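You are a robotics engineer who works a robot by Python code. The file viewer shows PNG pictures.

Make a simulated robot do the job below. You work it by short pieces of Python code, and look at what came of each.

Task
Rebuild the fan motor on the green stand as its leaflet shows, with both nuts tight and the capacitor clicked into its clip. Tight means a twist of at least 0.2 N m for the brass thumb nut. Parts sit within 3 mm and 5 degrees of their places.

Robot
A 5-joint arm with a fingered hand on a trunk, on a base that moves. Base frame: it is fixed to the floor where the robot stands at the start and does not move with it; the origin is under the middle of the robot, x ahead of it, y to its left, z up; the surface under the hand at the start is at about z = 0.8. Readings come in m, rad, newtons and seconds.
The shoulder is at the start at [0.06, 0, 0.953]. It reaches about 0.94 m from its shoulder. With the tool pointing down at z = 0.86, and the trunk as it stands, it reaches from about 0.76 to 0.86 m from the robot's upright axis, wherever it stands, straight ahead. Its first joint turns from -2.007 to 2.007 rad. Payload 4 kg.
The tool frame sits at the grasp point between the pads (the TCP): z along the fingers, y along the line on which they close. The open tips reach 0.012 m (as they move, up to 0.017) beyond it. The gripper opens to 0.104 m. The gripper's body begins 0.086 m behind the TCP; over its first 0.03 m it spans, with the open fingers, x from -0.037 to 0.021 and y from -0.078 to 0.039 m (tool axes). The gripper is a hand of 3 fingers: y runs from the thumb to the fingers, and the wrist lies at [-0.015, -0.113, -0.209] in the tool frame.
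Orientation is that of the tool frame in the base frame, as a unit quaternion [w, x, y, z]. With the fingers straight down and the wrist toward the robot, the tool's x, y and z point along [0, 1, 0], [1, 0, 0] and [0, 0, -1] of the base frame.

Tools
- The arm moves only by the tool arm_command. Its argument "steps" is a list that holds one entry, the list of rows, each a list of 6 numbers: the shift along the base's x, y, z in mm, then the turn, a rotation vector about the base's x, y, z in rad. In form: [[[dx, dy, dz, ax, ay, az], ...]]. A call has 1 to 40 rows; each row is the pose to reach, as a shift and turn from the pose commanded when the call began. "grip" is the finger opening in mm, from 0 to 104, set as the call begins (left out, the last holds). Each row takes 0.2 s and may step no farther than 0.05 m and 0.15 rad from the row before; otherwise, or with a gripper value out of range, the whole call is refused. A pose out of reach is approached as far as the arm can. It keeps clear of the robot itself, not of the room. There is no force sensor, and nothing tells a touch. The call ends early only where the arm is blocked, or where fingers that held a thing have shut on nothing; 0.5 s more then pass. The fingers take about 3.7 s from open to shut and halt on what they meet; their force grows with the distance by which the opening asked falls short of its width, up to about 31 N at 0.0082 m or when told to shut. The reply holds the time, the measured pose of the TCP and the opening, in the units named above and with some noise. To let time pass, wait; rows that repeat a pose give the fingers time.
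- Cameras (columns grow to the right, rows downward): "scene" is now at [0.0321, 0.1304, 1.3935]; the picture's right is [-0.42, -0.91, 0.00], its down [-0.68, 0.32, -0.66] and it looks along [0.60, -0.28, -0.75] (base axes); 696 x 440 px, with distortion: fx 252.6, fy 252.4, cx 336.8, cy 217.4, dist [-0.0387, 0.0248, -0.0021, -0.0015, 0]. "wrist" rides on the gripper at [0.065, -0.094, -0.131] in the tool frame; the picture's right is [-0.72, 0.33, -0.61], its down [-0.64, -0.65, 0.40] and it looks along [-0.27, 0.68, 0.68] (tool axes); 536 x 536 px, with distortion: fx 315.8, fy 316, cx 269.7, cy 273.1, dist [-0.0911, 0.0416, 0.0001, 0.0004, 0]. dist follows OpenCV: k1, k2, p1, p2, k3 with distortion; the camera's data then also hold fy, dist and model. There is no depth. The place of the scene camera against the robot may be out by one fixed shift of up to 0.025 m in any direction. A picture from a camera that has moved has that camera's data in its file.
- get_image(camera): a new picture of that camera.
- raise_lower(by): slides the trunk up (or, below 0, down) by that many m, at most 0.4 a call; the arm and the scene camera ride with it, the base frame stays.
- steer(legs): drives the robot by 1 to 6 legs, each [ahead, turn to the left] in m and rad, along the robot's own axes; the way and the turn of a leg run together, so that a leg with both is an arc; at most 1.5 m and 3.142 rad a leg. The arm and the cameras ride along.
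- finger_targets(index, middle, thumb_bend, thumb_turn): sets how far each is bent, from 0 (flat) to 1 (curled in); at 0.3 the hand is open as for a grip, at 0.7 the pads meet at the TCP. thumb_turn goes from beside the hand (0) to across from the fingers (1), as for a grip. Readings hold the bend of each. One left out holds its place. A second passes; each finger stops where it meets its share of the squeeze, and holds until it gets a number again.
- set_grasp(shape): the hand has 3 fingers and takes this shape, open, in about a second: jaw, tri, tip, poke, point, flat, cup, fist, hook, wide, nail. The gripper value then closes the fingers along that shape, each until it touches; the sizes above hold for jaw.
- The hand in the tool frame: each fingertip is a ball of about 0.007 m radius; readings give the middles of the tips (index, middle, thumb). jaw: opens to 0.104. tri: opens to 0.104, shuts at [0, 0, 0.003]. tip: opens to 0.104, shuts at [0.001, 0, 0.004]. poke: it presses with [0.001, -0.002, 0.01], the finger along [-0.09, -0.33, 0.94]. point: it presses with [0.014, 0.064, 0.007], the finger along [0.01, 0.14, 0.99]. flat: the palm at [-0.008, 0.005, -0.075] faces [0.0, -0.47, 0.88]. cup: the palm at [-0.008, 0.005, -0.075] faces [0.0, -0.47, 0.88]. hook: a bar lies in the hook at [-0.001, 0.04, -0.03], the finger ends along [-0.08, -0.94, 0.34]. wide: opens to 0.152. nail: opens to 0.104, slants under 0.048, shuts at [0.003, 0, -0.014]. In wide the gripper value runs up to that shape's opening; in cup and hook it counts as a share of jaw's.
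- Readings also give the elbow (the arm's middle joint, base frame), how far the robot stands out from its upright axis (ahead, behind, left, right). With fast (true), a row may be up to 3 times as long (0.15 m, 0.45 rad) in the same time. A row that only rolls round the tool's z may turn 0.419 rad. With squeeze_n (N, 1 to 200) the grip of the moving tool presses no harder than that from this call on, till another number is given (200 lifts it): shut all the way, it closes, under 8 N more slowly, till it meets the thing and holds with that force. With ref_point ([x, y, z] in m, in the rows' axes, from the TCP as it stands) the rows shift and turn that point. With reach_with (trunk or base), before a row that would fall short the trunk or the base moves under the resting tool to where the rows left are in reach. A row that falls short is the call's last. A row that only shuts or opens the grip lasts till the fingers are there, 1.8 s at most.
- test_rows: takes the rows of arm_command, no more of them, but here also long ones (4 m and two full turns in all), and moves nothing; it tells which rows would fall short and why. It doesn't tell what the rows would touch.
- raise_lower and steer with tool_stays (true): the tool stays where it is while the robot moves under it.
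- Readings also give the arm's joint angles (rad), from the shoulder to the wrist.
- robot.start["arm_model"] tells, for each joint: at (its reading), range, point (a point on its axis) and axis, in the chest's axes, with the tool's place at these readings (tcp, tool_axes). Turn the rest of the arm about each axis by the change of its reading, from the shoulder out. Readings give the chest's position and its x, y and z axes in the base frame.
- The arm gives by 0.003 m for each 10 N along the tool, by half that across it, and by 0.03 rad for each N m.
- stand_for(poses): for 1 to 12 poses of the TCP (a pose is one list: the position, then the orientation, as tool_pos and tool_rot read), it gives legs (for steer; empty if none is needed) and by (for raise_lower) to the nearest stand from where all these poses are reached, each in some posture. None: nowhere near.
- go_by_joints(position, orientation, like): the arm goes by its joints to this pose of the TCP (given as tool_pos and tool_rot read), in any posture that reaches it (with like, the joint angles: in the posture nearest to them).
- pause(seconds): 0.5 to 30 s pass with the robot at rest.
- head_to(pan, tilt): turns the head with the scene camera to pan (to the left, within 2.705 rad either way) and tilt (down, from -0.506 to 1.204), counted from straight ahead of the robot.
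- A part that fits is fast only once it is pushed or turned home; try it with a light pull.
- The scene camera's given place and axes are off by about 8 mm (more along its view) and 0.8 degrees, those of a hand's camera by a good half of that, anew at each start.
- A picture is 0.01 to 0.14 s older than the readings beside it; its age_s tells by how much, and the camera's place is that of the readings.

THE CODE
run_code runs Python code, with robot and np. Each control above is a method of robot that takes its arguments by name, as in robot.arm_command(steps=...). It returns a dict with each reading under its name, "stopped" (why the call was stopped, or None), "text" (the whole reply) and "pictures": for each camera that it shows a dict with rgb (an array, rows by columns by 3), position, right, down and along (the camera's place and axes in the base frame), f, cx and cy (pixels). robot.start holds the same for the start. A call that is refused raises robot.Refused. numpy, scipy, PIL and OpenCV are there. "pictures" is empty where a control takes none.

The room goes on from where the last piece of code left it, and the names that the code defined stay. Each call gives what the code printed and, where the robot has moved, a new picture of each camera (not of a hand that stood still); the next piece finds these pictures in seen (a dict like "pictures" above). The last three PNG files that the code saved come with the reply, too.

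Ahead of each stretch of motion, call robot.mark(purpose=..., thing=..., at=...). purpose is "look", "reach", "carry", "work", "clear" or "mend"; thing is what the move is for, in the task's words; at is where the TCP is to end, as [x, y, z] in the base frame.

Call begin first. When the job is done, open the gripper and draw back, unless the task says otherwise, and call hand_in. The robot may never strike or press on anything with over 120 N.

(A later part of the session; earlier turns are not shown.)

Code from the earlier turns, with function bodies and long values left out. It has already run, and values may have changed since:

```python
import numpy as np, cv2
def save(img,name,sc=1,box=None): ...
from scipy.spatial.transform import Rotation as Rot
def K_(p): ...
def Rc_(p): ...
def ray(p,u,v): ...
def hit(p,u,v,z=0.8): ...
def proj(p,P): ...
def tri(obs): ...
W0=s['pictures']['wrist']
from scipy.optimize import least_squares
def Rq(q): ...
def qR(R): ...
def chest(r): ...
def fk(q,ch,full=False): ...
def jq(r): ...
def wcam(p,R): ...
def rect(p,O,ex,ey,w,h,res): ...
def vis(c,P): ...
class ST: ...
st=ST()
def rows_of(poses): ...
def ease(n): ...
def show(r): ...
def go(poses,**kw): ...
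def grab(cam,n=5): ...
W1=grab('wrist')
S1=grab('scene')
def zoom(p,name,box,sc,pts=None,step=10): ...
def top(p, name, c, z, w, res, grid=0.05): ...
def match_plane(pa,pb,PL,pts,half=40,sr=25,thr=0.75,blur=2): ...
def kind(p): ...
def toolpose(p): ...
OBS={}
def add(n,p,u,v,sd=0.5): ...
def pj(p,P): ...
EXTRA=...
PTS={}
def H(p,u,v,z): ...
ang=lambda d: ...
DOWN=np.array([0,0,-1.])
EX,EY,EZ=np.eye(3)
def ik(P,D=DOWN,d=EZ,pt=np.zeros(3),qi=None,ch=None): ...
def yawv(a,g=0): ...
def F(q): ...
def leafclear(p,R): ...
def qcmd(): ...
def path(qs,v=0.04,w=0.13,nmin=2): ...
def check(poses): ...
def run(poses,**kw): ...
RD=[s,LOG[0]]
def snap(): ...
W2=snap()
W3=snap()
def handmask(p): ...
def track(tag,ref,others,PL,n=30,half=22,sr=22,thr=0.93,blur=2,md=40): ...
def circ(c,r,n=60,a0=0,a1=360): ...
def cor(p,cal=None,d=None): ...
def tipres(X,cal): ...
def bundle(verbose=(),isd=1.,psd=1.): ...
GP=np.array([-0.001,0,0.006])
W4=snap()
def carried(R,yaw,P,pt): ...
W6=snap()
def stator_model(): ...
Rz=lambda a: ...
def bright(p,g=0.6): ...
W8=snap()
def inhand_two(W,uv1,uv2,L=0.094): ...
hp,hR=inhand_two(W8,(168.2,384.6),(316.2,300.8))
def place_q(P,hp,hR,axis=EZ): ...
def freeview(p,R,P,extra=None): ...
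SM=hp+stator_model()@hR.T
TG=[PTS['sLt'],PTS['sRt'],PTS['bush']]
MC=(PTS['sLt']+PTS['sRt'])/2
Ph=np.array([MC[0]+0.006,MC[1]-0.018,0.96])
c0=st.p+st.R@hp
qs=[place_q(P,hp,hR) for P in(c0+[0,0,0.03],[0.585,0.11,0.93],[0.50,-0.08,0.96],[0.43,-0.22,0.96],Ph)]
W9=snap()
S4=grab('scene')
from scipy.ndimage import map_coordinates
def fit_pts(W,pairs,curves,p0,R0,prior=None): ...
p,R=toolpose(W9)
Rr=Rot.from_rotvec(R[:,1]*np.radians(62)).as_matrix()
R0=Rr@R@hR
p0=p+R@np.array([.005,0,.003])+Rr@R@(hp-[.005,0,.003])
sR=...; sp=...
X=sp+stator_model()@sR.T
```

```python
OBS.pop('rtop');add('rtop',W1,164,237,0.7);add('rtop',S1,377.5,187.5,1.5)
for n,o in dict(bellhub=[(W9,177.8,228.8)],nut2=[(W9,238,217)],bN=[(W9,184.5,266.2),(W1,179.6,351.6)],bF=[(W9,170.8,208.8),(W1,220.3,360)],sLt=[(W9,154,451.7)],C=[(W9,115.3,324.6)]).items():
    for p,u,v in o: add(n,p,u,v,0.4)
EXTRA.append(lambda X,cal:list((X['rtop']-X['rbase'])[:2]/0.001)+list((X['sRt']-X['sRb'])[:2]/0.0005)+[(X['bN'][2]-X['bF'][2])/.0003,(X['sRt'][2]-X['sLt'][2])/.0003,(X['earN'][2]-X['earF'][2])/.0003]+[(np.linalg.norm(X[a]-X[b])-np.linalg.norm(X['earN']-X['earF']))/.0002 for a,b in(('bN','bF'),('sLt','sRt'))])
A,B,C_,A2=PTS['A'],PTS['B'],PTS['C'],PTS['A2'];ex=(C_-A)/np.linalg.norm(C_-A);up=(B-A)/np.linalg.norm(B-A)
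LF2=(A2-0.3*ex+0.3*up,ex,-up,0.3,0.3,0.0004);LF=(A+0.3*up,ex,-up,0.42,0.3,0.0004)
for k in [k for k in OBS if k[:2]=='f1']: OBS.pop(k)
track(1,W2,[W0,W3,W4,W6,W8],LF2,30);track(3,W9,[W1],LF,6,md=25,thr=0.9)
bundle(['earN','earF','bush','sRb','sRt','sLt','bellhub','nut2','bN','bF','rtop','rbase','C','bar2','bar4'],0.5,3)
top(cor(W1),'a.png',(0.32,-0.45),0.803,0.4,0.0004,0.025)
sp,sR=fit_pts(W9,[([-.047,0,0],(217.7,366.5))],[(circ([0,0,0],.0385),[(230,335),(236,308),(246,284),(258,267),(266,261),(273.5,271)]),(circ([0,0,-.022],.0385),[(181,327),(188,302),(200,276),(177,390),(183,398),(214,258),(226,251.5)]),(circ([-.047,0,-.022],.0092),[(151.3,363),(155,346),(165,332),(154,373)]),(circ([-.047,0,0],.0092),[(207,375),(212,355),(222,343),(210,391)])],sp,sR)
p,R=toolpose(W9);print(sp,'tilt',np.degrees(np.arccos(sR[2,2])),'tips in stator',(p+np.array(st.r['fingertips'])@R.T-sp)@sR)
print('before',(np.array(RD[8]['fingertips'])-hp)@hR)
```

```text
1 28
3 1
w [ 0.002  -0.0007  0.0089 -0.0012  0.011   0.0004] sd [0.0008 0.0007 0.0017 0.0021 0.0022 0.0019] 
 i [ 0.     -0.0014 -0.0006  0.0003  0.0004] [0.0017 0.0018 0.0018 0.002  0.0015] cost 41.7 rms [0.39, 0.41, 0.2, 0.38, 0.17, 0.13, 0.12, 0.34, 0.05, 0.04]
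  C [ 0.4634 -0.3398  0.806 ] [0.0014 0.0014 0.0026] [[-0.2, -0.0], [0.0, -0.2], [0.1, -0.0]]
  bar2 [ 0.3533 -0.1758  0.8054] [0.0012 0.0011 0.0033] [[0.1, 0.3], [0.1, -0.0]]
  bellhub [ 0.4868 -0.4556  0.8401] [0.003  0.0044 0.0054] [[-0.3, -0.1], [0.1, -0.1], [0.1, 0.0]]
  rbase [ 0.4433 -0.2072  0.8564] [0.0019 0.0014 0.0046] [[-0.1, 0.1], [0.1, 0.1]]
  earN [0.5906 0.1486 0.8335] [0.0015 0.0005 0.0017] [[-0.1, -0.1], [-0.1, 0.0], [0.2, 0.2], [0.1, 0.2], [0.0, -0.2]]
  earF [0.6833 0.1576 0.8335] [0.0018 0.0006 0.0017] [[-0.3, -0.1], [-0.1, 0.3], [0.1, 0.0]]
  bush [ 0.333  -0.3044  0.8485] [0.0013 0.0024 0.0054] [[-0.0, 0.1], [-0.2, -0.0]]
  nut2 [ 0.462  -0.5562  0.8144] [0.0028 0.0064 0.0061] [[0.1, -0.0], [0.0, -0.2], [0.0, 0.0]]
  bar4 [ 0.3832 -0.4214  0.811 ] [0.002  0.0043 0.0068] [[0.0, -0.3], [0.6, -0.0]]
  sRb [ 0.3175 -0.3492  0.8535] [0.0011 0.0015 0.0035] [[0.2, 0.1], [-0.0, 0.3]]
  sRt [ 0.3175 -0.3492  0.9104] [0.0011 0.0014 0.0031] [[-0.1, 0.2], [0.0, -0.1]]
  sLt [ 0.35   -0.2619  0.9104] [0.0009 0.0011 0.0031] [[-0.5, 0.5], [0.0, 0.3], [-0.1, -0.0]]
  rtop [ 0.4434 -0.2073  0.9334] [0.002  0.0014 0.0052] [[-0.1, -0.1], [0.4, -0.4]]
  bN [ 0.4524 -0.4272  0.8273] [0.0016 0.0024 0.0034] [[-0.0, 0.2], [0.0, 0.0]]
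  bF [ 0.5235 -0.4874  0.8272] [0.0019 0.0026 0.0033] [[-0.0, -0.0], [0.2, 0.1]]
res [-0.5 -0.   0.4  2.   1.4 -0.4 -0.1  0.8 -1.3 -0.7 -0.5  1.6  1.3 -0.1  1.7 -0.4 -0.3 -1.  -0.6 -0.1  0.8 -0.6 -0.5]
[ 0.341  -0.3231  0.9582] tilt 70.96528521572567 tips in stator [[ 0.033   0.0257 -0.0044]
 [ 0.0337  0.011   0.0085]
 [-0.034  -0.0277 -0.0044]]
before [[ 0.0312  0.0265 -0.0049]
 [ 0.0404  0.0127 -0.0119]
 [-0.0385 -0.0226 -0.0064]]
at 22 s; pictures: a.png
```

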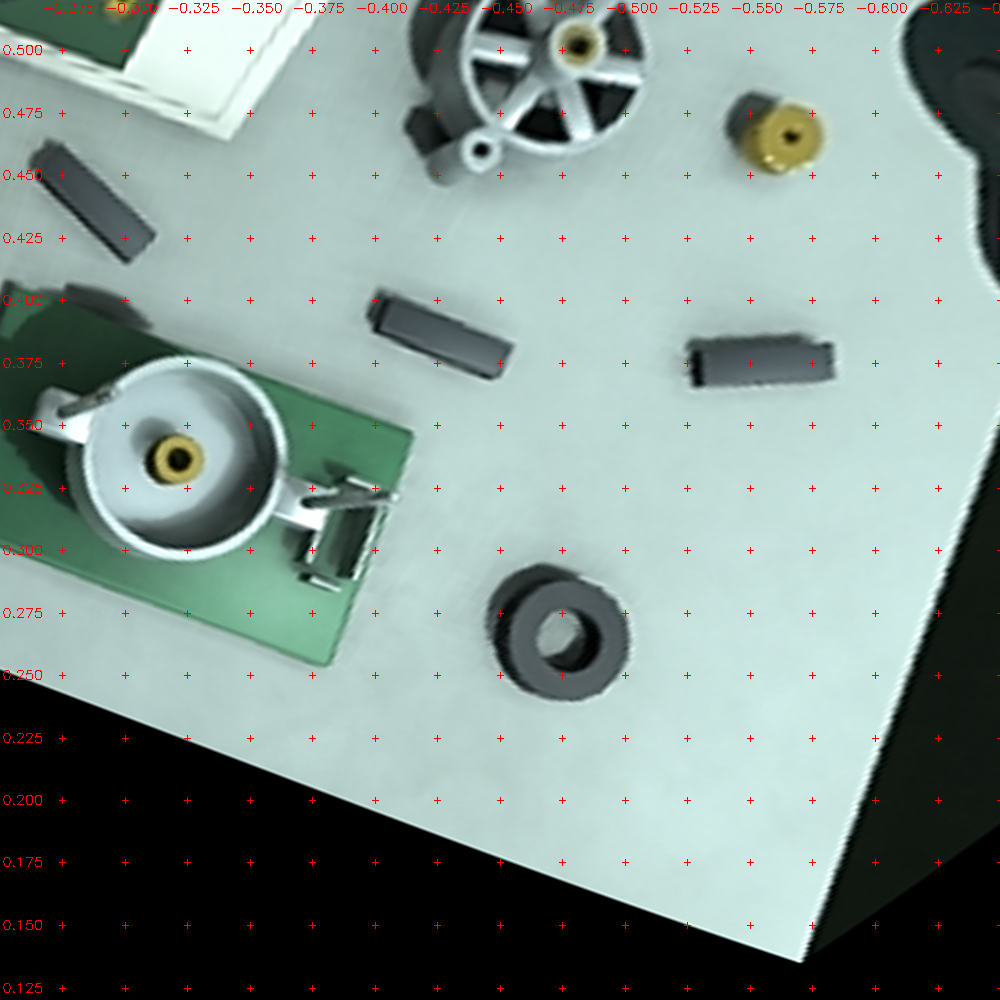

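```python
ZT=0.803
def stator_solid():
    w=[circ([0,0,z],r,48) for z,r in((-.030,.028),(-.029,.0305),(-.026,.0315),(.008,.028),(.005,.0315))]
    return np.vstack([stator_model(),circ([.047,0,-.022],.0092,30)]+w)
p,R=toolpose(W9);hp2,hR2=R.T@(sp-p),R.T@sR;tp=np.array(st.r['fingertips']);PV=(tp[0]+tp[2])/2;u=(tp[0]-tp[2]);u/=np.linalg.norm(u)
Pf=np.array([0.305,-0.55,0.828])
for psi in(-95,-97,-99):
    Rf=F(ik(Pf,yawv(psi),EY,PV))[1];e=(Rot.from_rotvec(-Rf@u*np.radians(71)).as_matrix()@Rf@hR2);print(psi,e[:,2],ang(e[:,0]),carried(Rf,ang(e[:,0]),[0.334,-0.3055,0.93],PV))
psi=-97;Rf=F(ik(Pf,yawv(psi),EY,PV))[1];uw=Rf@u;SS=(hp2+stator_solid()@hR2.T-PV)@Rf.T
ths=np.radians(np.linspace(-6,80,87));tl=[np.degrees(np.arccos((Rot.from_rotvec(-uw*t).as_matrix()@Rf@hR2)[2,2])) for t in ths];ths=ths[:np.argmin(tl)+1]
pos=np.zeros(3);arc=[];prev=None
for t in ths:
    X=SS@Rot.from_rotvec(-uw*t).as_matrix().T;i=np.argmin(X[:,2])
    if prev is not None: pos=pos+prev[i]-X[i]
    prev=X;arc.append([pos[0],pos[1],ZT-X[i,2]])
arc=np.array(arc);arc[:,:2]+=Pf[:2]-arc[-1,:2];print(np.c_[arc,tl[:len(arc)]][::8],arc[-1],min(tl))
c0=st.p+st.R@PV;d=st.R.T@DOWN
qs=[ik(c0+[0.004,-0.003,0.03],DOWN,d,PV),ik([0.31,-0.44,0.985],DOWN,d,PV),ik(arc[2]+[0.005,0.01,0.06],DOWN,d,PV),ik(arc[2]+[0,0,0.004],yawv(psi),EY,PV)]
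print(qs[-1],np.degrees(np.arccos((F(qs[-1])[1]@hR2)[2,2])))
robot.mark(purpose='mend',thing='stator',at=F(ik(arc[-1],yawv(psi),EY,PV))[0].tolist())
run(path(qs,v=0.022));W10=snap()
p,R=toolpose(W10);zoom(bright(W10),'a.png',(130,240,320,440),5.5,pj(cor(W10),p+(hp2+stator_model()@hR2.T)@R.T))
```

```text
-95 [ 0.0255 -0.0148  0.9996] -131.83536660331018 (np.float64(-115.62374139049237), array([ 0.9322, -0.2523,  2.4254,  0.239 ,  0.5667]))
-97 [-0.0086 -0.0115  0.9999] -133.82889178763503 (np.float64(-117.65680544334909), array([ 0.9344, -0.2599,  2.4425,  0.2145,  0.6118]))
-99 [-0.0443 -0.0057  0.999 ] -135.7879657864542 (np.float64(-119.6525249280107), array([ 0.9363, -0.2677,  2.461 ,  0.1869,  0.6578]))
[[ 0.2557 -0.5457  0.8444 77.4334]
 [ 0.2614 -0.5462  0.8452 69.434 ]
 [ 0.2672 -0.5467  0.8453 61.4348]
 [ 0.273  -0.5473  0.8445 53.4356]
 [ 0.2786 -0.5477  0.8429 45.4367]
 [ 0.284  -0.5482  0.8408 37.4381]
 [ 0.2891 -0.5487  0.8392 29.4401]
 [ 0.294  -0.5491  0.8369 21.4435]
 [ 0.2985 -0.5495  0.8343 13.4506]
 [ 0.3027 -0.5498  0.8311  5.4778]] [ 0.305 -0.55   0.829] 0.8264716323927089
[1.2882 0.361  1.9596 0.1067 0.5159] 67.38367445255678
20 rows; every row is in reach ; leaflet clearance 0.159 minz 0.8496
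t 27.3 stopped None pos [0.2514, -0.5454, 0.851] cmd [ 0.2507 -0.5454  0.8496] roterr [0.0019 0.0007 0.0008] w 0.0669 
 q [1.288, 0.361, 0.0, 1.957, 0.0, 0.113, 0.517] base [0.0007, 0.0033, 0.004] chest [0.0004, -0.0005, 0.9528] 
 tips [[0.0049, 0.0425, 0.0042], [-0.0127, 0.0328, 0.003], [0.0074, -0.0428, 0.0033]] bend [0.43, 0.5, 0.44, 0.96]
pic 10 true-cmd mm [0.2941 0.5569 0.1121] rot [ 0.0027 -0.0001  0.0009]
at 27 s; pictures: scene, wrist, a.png
```

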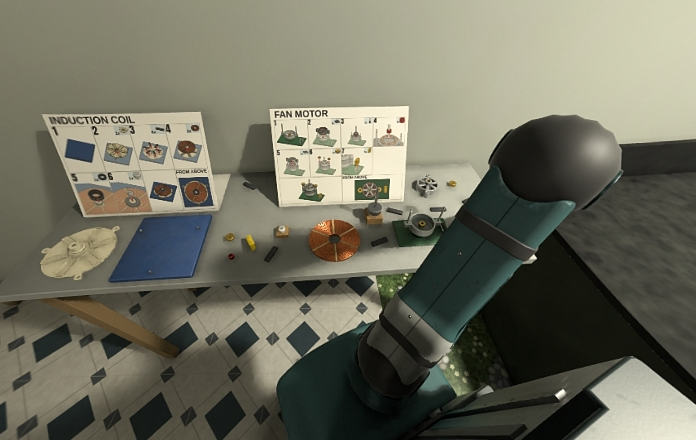

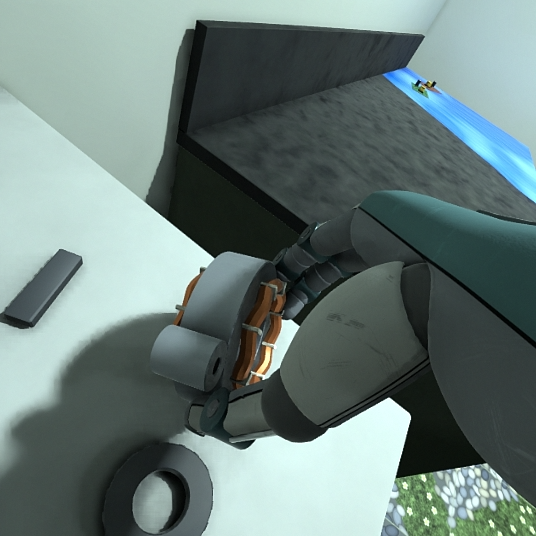

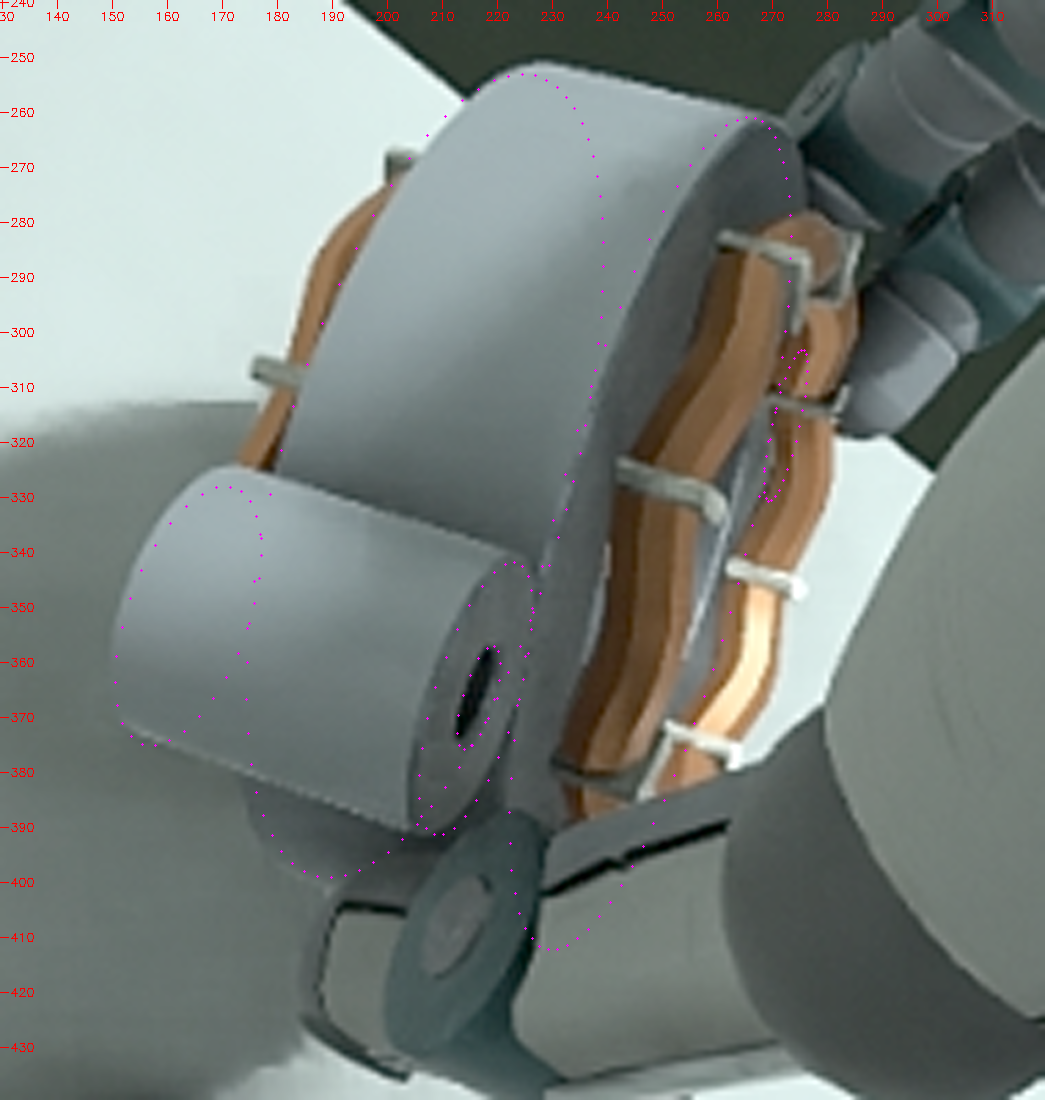

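```python
go([F(ik(arc[2]+[0,0,z],yawv(psi),EY,PV)) for z in(0.001,-0.001)]);Wa=grab('wrist',1)
r=robot.finger_targets(middle=0.36);st.r=r;show(r);Wb=grab('wrist',1)
save(np.hstack([bright(Wa)['rgb'][240:460,120:330],bright(Wb)['rgb'][240:460,120:330]]),'a.png',3.3)
```

```text
t 28.2 stopped None pos [0.2498, -0.5439, 0.8442] cmd [ 0.2507 -0.5454  0.8446] roterr [0.002  0.001  0.0008] w 0.0669 
 q [1.288, 0.368, 0.0, 1.963, 0.0, 0.099, 0.517] base [0.0007, 0.0033, 0.004] chest [0.0005, -0.0005, 0.9528] 
 tips [[0.0049, 0.0425, 0.0042], [-0.0127, 0.0328, 0.003], [0.0074, -0.0428, 0.0033]] bend [0.43, 0.5, 0.44, 0.96]
t 29.1 stopped None pos [0.2509, -0.5448, 0.8448] cmd [ 0.2507 -0.5454  0.8446] roterr [0.002  0.001  0.0008] w 0.0707 
 q [1.288, 0.37, 0.0, 1.96, 0.0, 0.099, 0.517] base [0.0007, 0.0033, 0.004] chest [0.0004, -0.0005, 0.9528] 
 tips [[0.0052, 0.0431, 0.0039], [-0.0124, 0.0513, 0.0036], [0.006, -0.0424, 0.0029]] bend [0.42, 0.37, 0.45, 0.96]
at 29 s; pictures: scene, wrist, a.png
```

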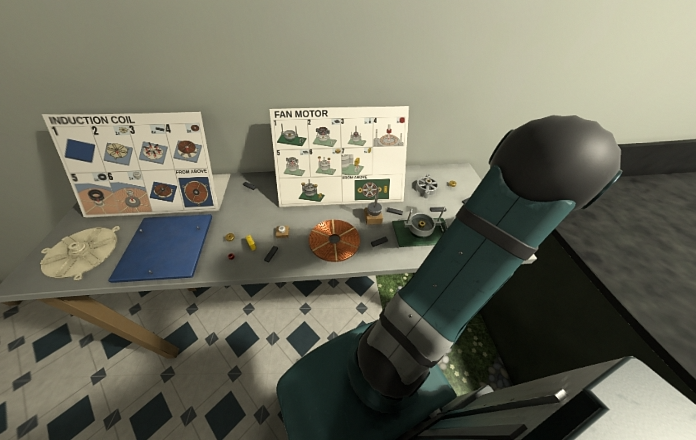

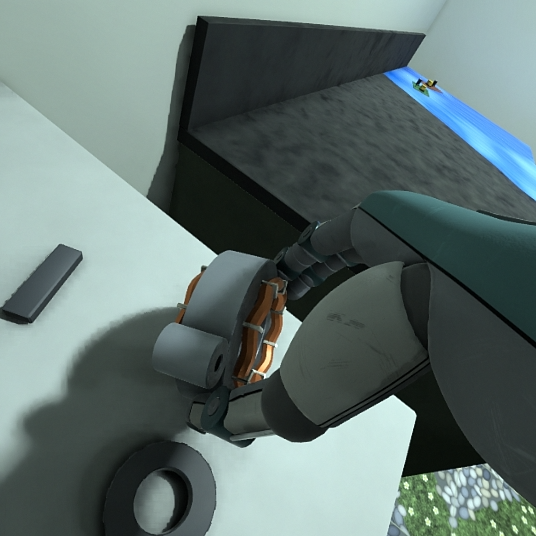

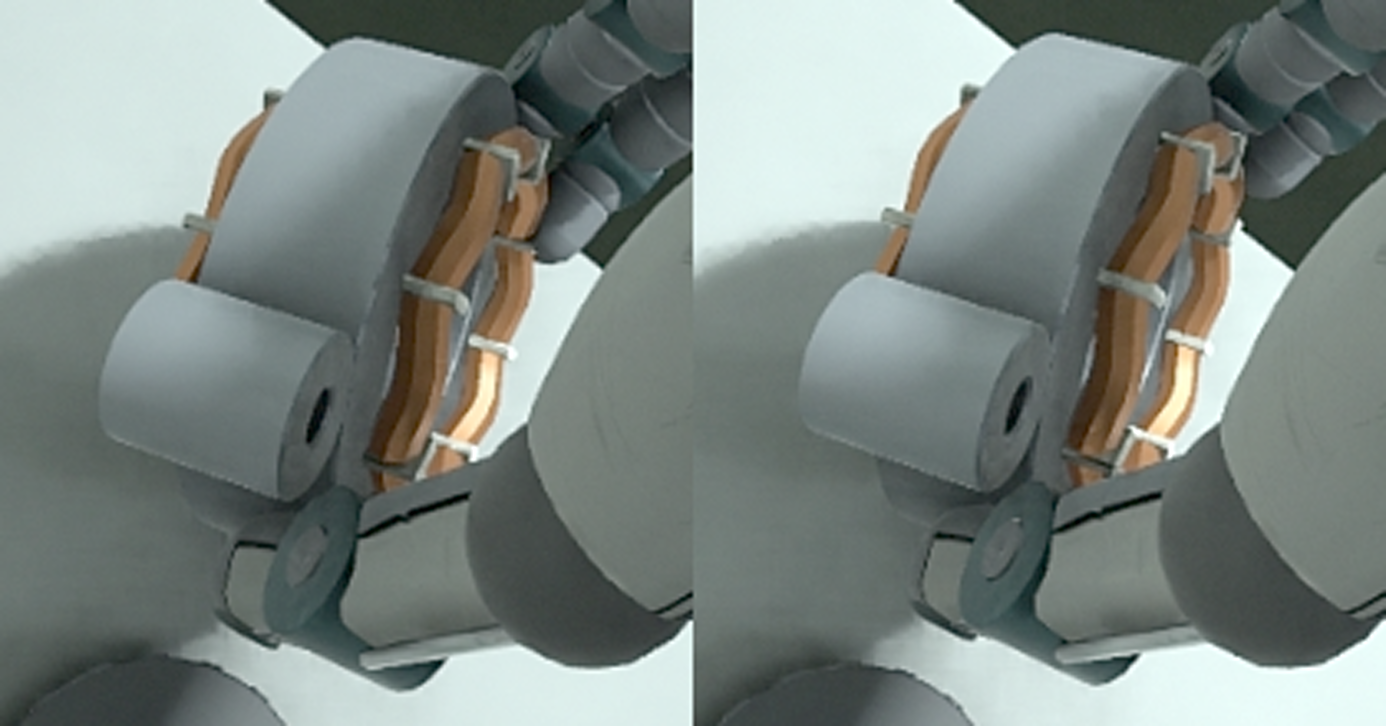

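```python
poses=[F(ik(arc[i]+[0,0,-0.003],yawv(psi),EY,PV)) for i in(3,6,11,17,23,29,34,37)]
run(poses,squeeze_n=8);Wa=grab('wrist',1)
save(np.hstack([bright(Wb)['rgb'][240:460,120:330],bright(Wa)['rgb'][240:460,120:330]]),'a.png',3.3)
```

```text
8 rows; every row is in reach ; leaflet clearance 0.217 minz 0.8391
t 31.0 stopped None pos [0.2758, -0.5468, 0.8397] cmd [ 0.2755 -0.5476  0.8391] roterr [-0.0021  0.0011  0.0017] w 0.0717 
 q [1.25, 0.398, 0.0, 1.948, 0.0, 0.065, 0.565] base [0.0007, 0.0033, 0.004] chest [0.0005, -0.0005, 0.9528] 
 tips [[0.0048, 0.0442, 0.0047], [-0.012, 0.0501, 0.0037], [0.006, -0.0424, 0.0029]] bend [0.42, 0.37, 0.44, 0.96]
at 31 s; pictures: scene, wrist, a.png
```

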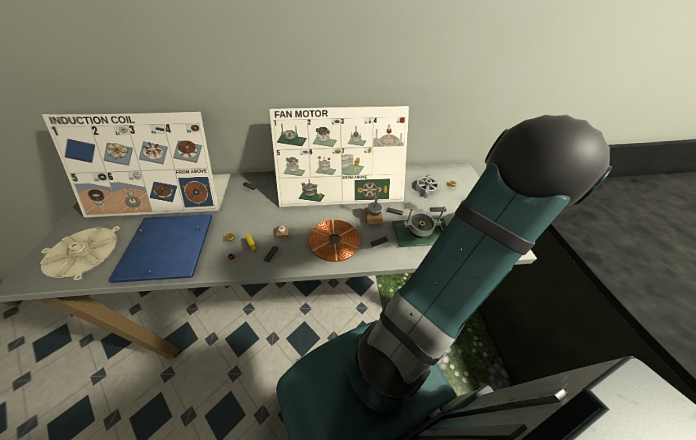

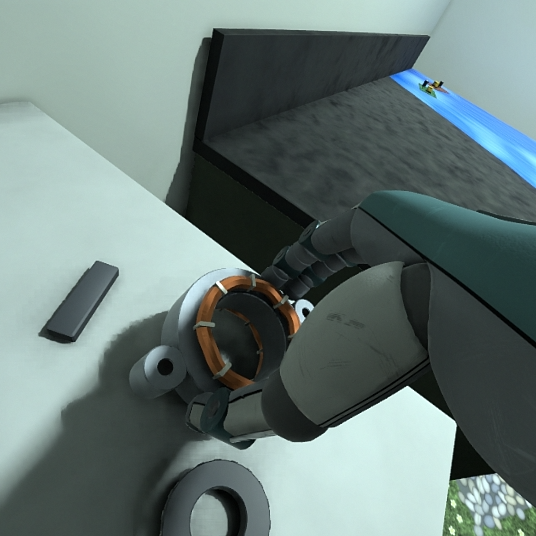

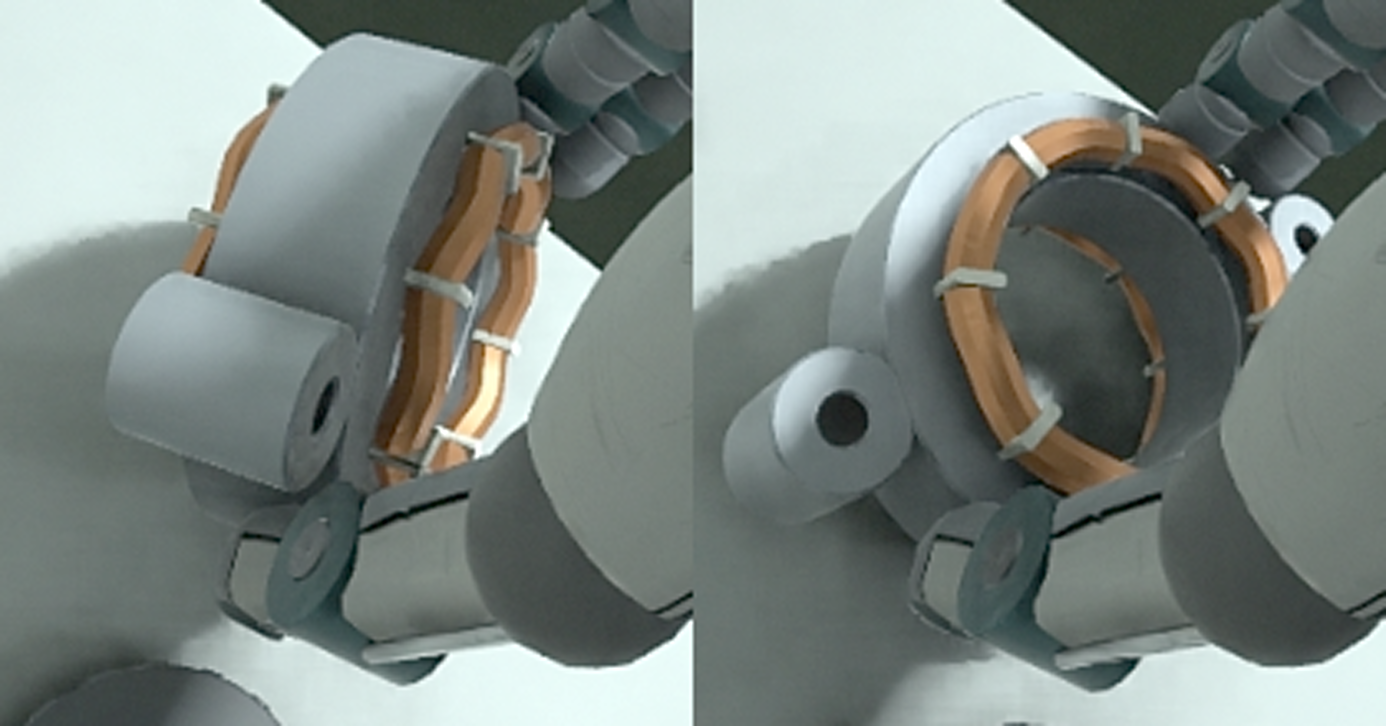

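```python
c0=st.p+st.R@PV;c1=np.array([c0[0]+0.010,c0[1]-0.001,0.827])
poses=[F(ik(c0+(c1-c0)*t,yawv(psi+3*t),EY,PV)) for t in ease(5)];psi+=3
run(poses,squeeze_n=5);W11=snap()
zoom(bright(W11),'a.png',(130,250,340,440),6)
```

```text
5 rows; every row is in reach ; leaflet clearance 0.204 minz 0.8279
t 32.2 stopped None pos [0.2848, -0.5487, 0.8385] cmd [ 0.2855 -0.5489  0.8279] roterr [-0.0078 -0.0083 -0.0065] w 0.0587 
 q [1.232, 0.422, 0.0, 1.913, 0.0, 0.084, 0.527] base [0.0006, 0.0033, 0.004] chest [-0.0016, 0.0017, 0.9526] 
 tips [[0.0054, 0.0375, 0.0037], [-0.012, 0.0501, 0.0037], [0.0075, -0.0357, 0.0037]] bend [0.46, 0.37, 0.48, 0.96]
pic 11 true-cmd mm [-0.054  -0.4752 10.4258] rot [-0.008  -0.0095 -0.0045]
at 32 s; pictures: scene, wrist, a.png
```

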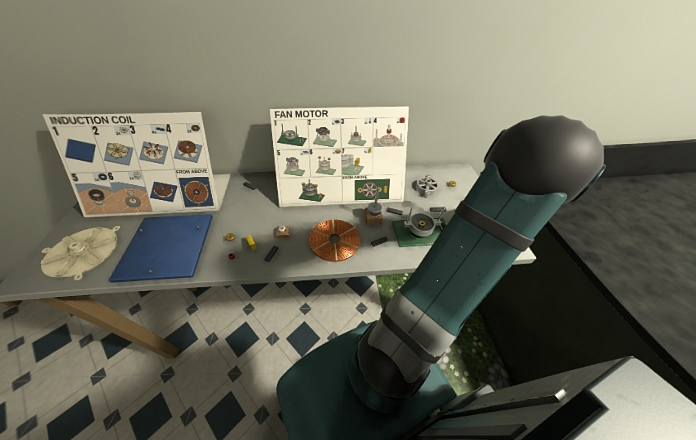

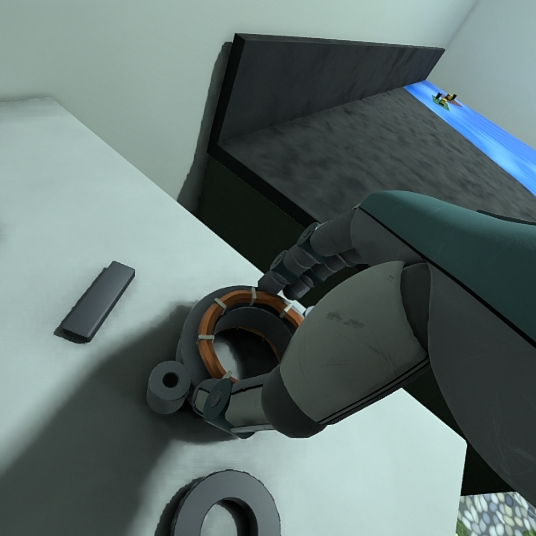

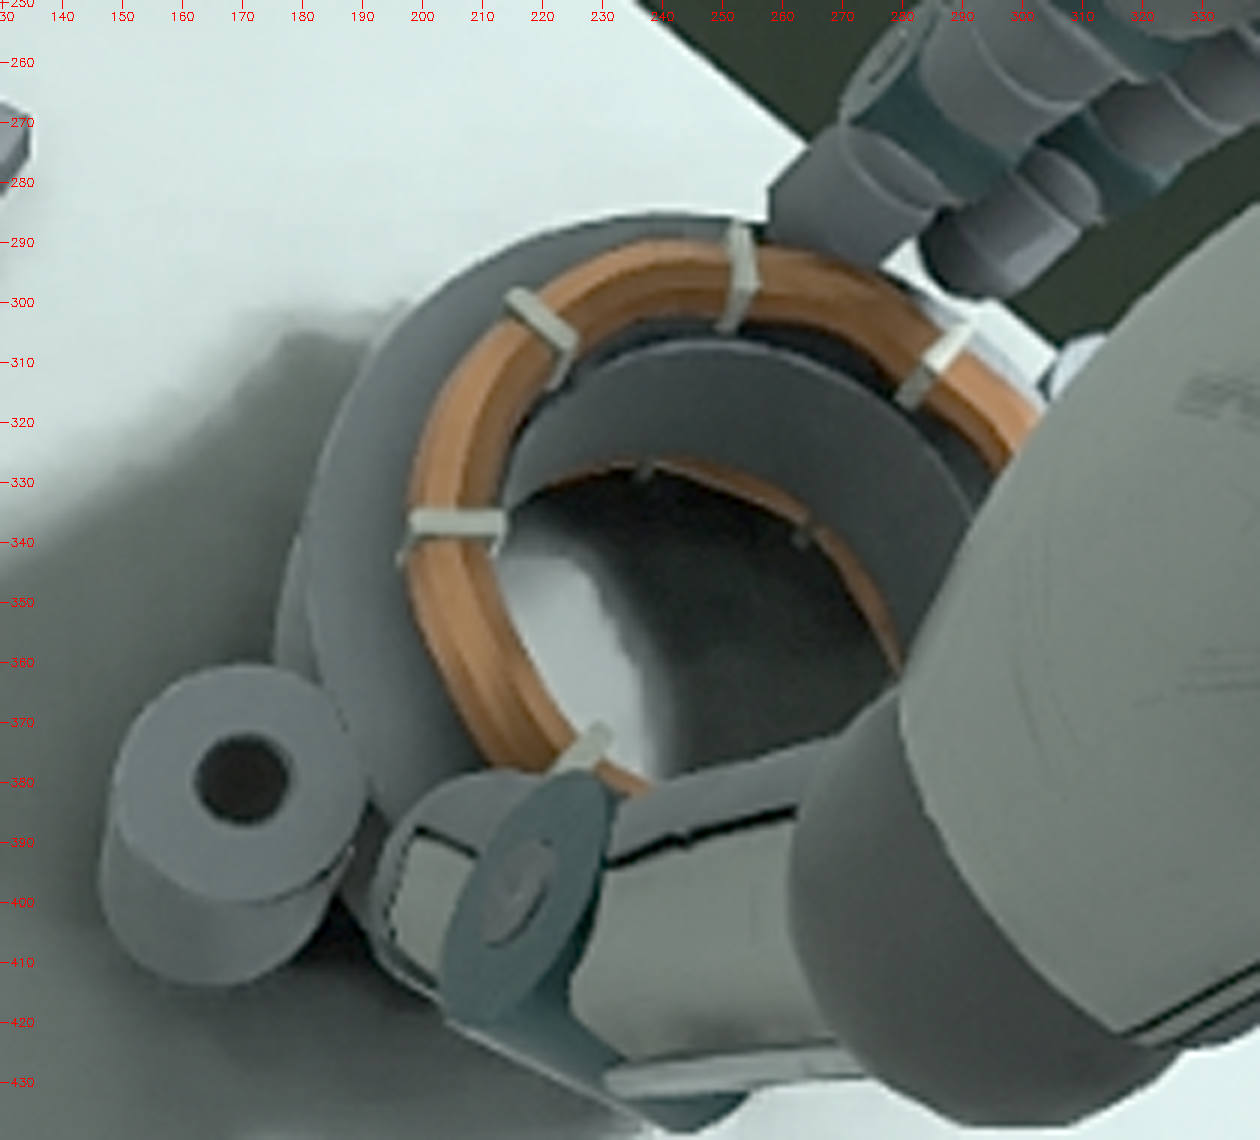

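```python
go([F(ik(c1+[0,0,z],yawv(psi),EY,PV)) for z in(0.010,0.016)])
go([(st.p,st.R)],grip=90);W12=snap()
zoom(bright(W12),'a.png',(130,250,340,440),6)
```

```text
t 33.7 stopped None pos [0.2861, -0.5489, 0.8433] cmd [ 0.2855 -0.5489  0.8438] roterr [-0.0023 -0.002  -0.0016] w 0.0574 
 q [1.234, 0.408, 0.0, 1.908, 0.0, 0.106, 0.522] base [0.0007, 0.0033, 0.004] chest [-0.0003, -0.0001, 0.9535] 
 tips [[0.0059, 0.0376, 0.0037], [-0.012, 0.0501, 0.0037], [0.0072, -0.035, 0.0033]] bend [0.47, 0.37, 0.48, 0.96]
t 34.4 stopped None pos [0.2859, -0.5489, 0.8433] cmd [ 0.2855 -0.5489  0.8438] roterr [-0.0023 -0.002  -0.0016] w 0.0911 
 q [1.234, 0.408, 0.0, 1.908, 0.0, 0.106, 0.522] base [0.0007, 0.0033, 0.004] chest [-0.0003, -0.0001, 0.9535] 
 tips [[0.0065, 0.0516, 0.0045], [-0.0105, 0.0521, 0.0038], [-0.0013, -0.0551, 0.0034]] bend [0.35, 0.35, 0.34, 0.98]
pic 12 true-cmd mm [-1.556  -0.8649  1.2413] rot [-0.0029 -0.0005 -0.004 ]
at 34 s; pictures: scene, wrist, a.png
```

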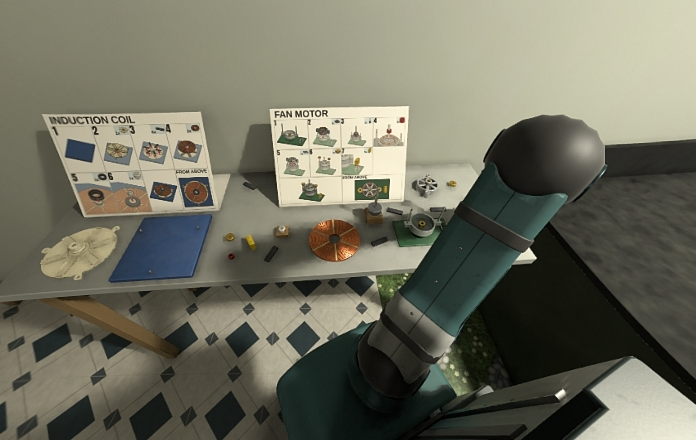

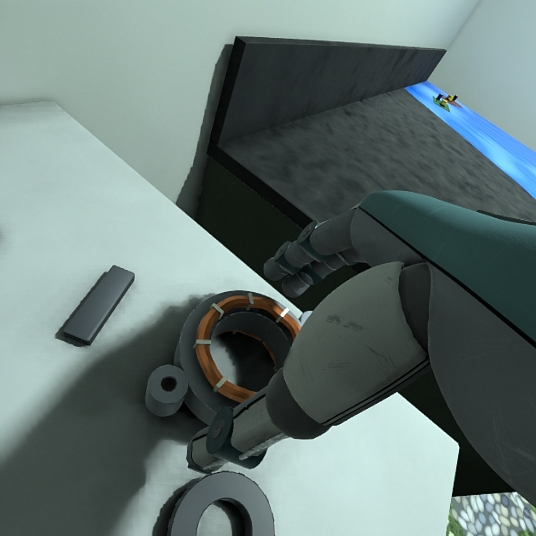

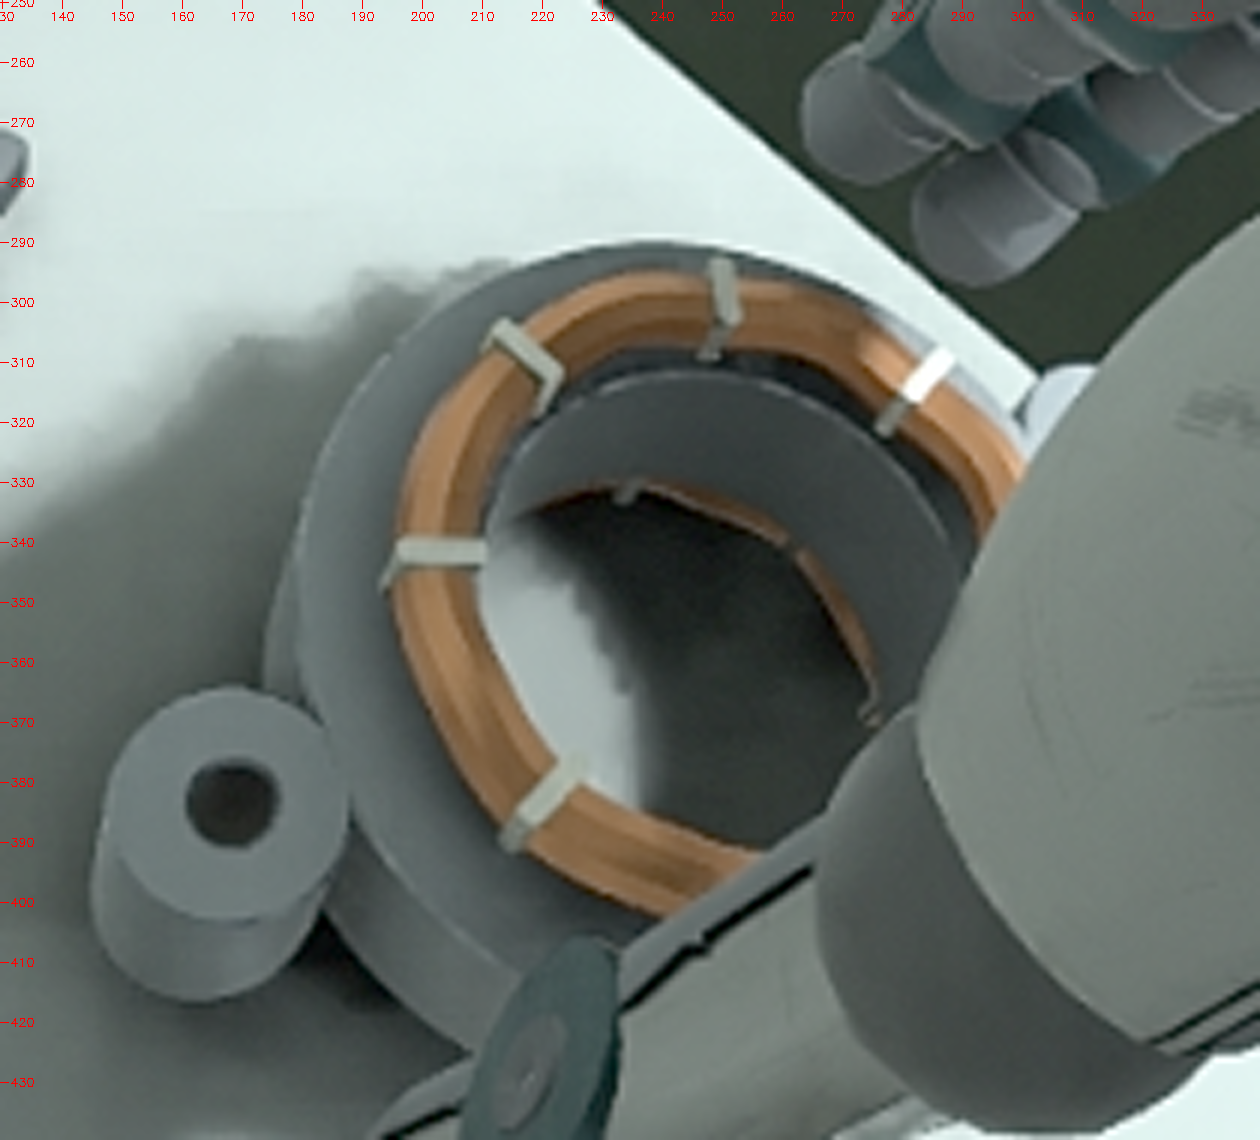

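```python
LL=0.0932
def edges(W,U,N,sr,pol=None):
    img=W['rgb'].astype(float)**0.8;ts=np.arange(-sr-1,sr+1.01,0.25);X=U[:,None,:]+ts[None,:,None]*N[:,None,:]
    V=np.stack([map_coordinates(img[...,k],[X[...,1],X[...,0]],order=3,mode='nearest') for k in range(3)],-1)
    D=V[:,4:]-V[:,:-4];G=np.linalg.norm(D,axis=-1)[:,2:-2];t=ts[4:-4]
    if pol is not None: G=G*((D.sum(-1)[:,2:-2]*pol[:,None])>=0)
    i=np.argmax(G*np.exp(-0.5*(t/sr/1.2)**2),1);g=G[np.arange(len(U)),i];ok=(i>0)&(i<len(t)-1)&(g>3)
    return U+t[i][:,None]*N,ok,g
def arcs(L):
    P=[];T=[];S=[];I=[]
    for k,(c,r,a0,a1,pol) in enumerate(L):
        n=max(6,int(np.radians(a1-a0)*r/0.0012));t=np.radians(np.linspace(a0,a1,n,endpoint=False));d=np.stack([np.cos(t),np.sin(t),0*t],1);P.append(np.array(c)+r*d);T.append(d);S+=[pol]*n;I+=[k]*n
    return np.vstack(P),np.vstack(T),np.array(S),np.array(I)
def efit(W,L,p0,R0,sd=(.01,.01,.01,1e-5,1e-5,.2),srs=(4,2.5,1.5,1.5),excl=None,name=None,sc=6,box=None):
    c=cor(W);P,D,S,I=arcs(L);x=np.zeros(6);sd=np.array(sd)
    def pr(x,P): return pj(c,p0+x[:3]+P@(Rot.from_rotvec(x[3:]).as_matrix()@R0).T)
    for sr in srs:
        U=pr(x,P);T=pr(x,P+1e-4*np.cross([0,0,1],D))-U;N=np.stack([T[:,1],-T[:,0]],1);N/=np.linalg.norm(N,axis=1)[:,None];N*=np.sign(((pr(x,P+1e-4*D)-U)*N).sum(1))[:,None]
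        E,ok,g=edges(W,U,N,sr,S);ok&=(U>3).all(1)&(U<532).all(1)
        for e in (excl or []): ok&=np.array([cv2.pointPolygonTest(np.array(e,'f'),(float(a),float(b)),False)<0 for a,b in U])
        r=least_squares(lambda x:np.r_[((pr(x,P)-E)*N).sum(1)[ok]/0.4,x/sd],x,loss='soft_l1',x_scale=np.minimum(sd,.01));x=r.x
    res=((E-pr(x,P))*N).sum(1);print('fit',ok.sum(),'of',len(P),'res by arc',[(round(float(np.median(res[ok&(I==k)])),2),round(float(np.std(res[ok&(I==k)])),2)) if (ok&(I==k)).any() else None for k in range(len(L))])
    if name:
        U=pr(x,P)[ok];b=box or tuple(np.clip(np.r_[U.min(0)-12,U.max(0)+12].astype(int),0,536));zoom(bright(W,.75),name,b,min(12,1100/max(b[2]-b[0],b[3]-b[1])),U)
    return p0+x[:3],Rot.from_rotvec(x[3:]).as_matrix()@R0
STA=[([0,0,0],.038,20,140,0),([-LL/2,0,0],.009,30,300,0),([-LL/2,0,-.022],.009,150,250,0),([-LL/2,0,0],.0034,0,360,1),([LL/2,0,0],.009,-20,110,0),([0,0,0],.0225,0,110,0)]
THUMB=[(190,440),(205,400),(262,372),(280,340),(305,308),(345,275),(536,200),(536,536),(190,536)]
e1=H(W12,167.8,383,0.8335);y0=-130
sp,sR=efit(W12,STA,e1+yawv(y0)*LL/2,Rz(y0),excl=[THUMB],name='a.png',srs=(6,4,2.5,1.5,1.5));print(sp,ang(sR[:,0]))
for psi_ in(-85,-90,-94):
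    q=ik([sp[0],sp[1],0.82],yawv(psi_),EY,GP);print(psi_,carried(F(q)[1],ang(sR[:,0]),[0.334,-0.3055,0.92],GP))
a,b=efit(W8,STA,*(lambda p,R:(p+R@hp,R@hR))(*toolpose(W8)),excl=[THUMB],name='b.png');print(a,ang(b[:,0]))
```

```text
fit 165 of 183 res by arc [(-0.48, 0.35), (-0.03, 0.49), (0.25, 0.21), (0.22, 0.4), None, (0.99, 0.18)]
[ 0.2829 -0.5496  0.8354] -132.5486704656938
-85 (np.float64(-113.8194695534938), array([ 0.9015, -0.1985,  2.3565,  0.3121,  0.3216]))
-90 (np.float64(-113.9604978418129), array([ 0.9094, -0.2118,  2.3824,  0.2793,  0.4268]))
-94 (np.float64(-114.06575262186556), array([ 0.9154, -0.2244,  2.4081,  0.2446,  0.5128]))
fit 157 of 183 res by arc [(-0.02, 0.62), (0.34, 0.54), (0.22, 0.2), (-0.16, 0.53), (-0.57, 0.76), (0.21, 0.55)]
[0.6389 0.1555 0.8332] -46.31223690900574
at 34 s; pictures: a.png, b.png
```

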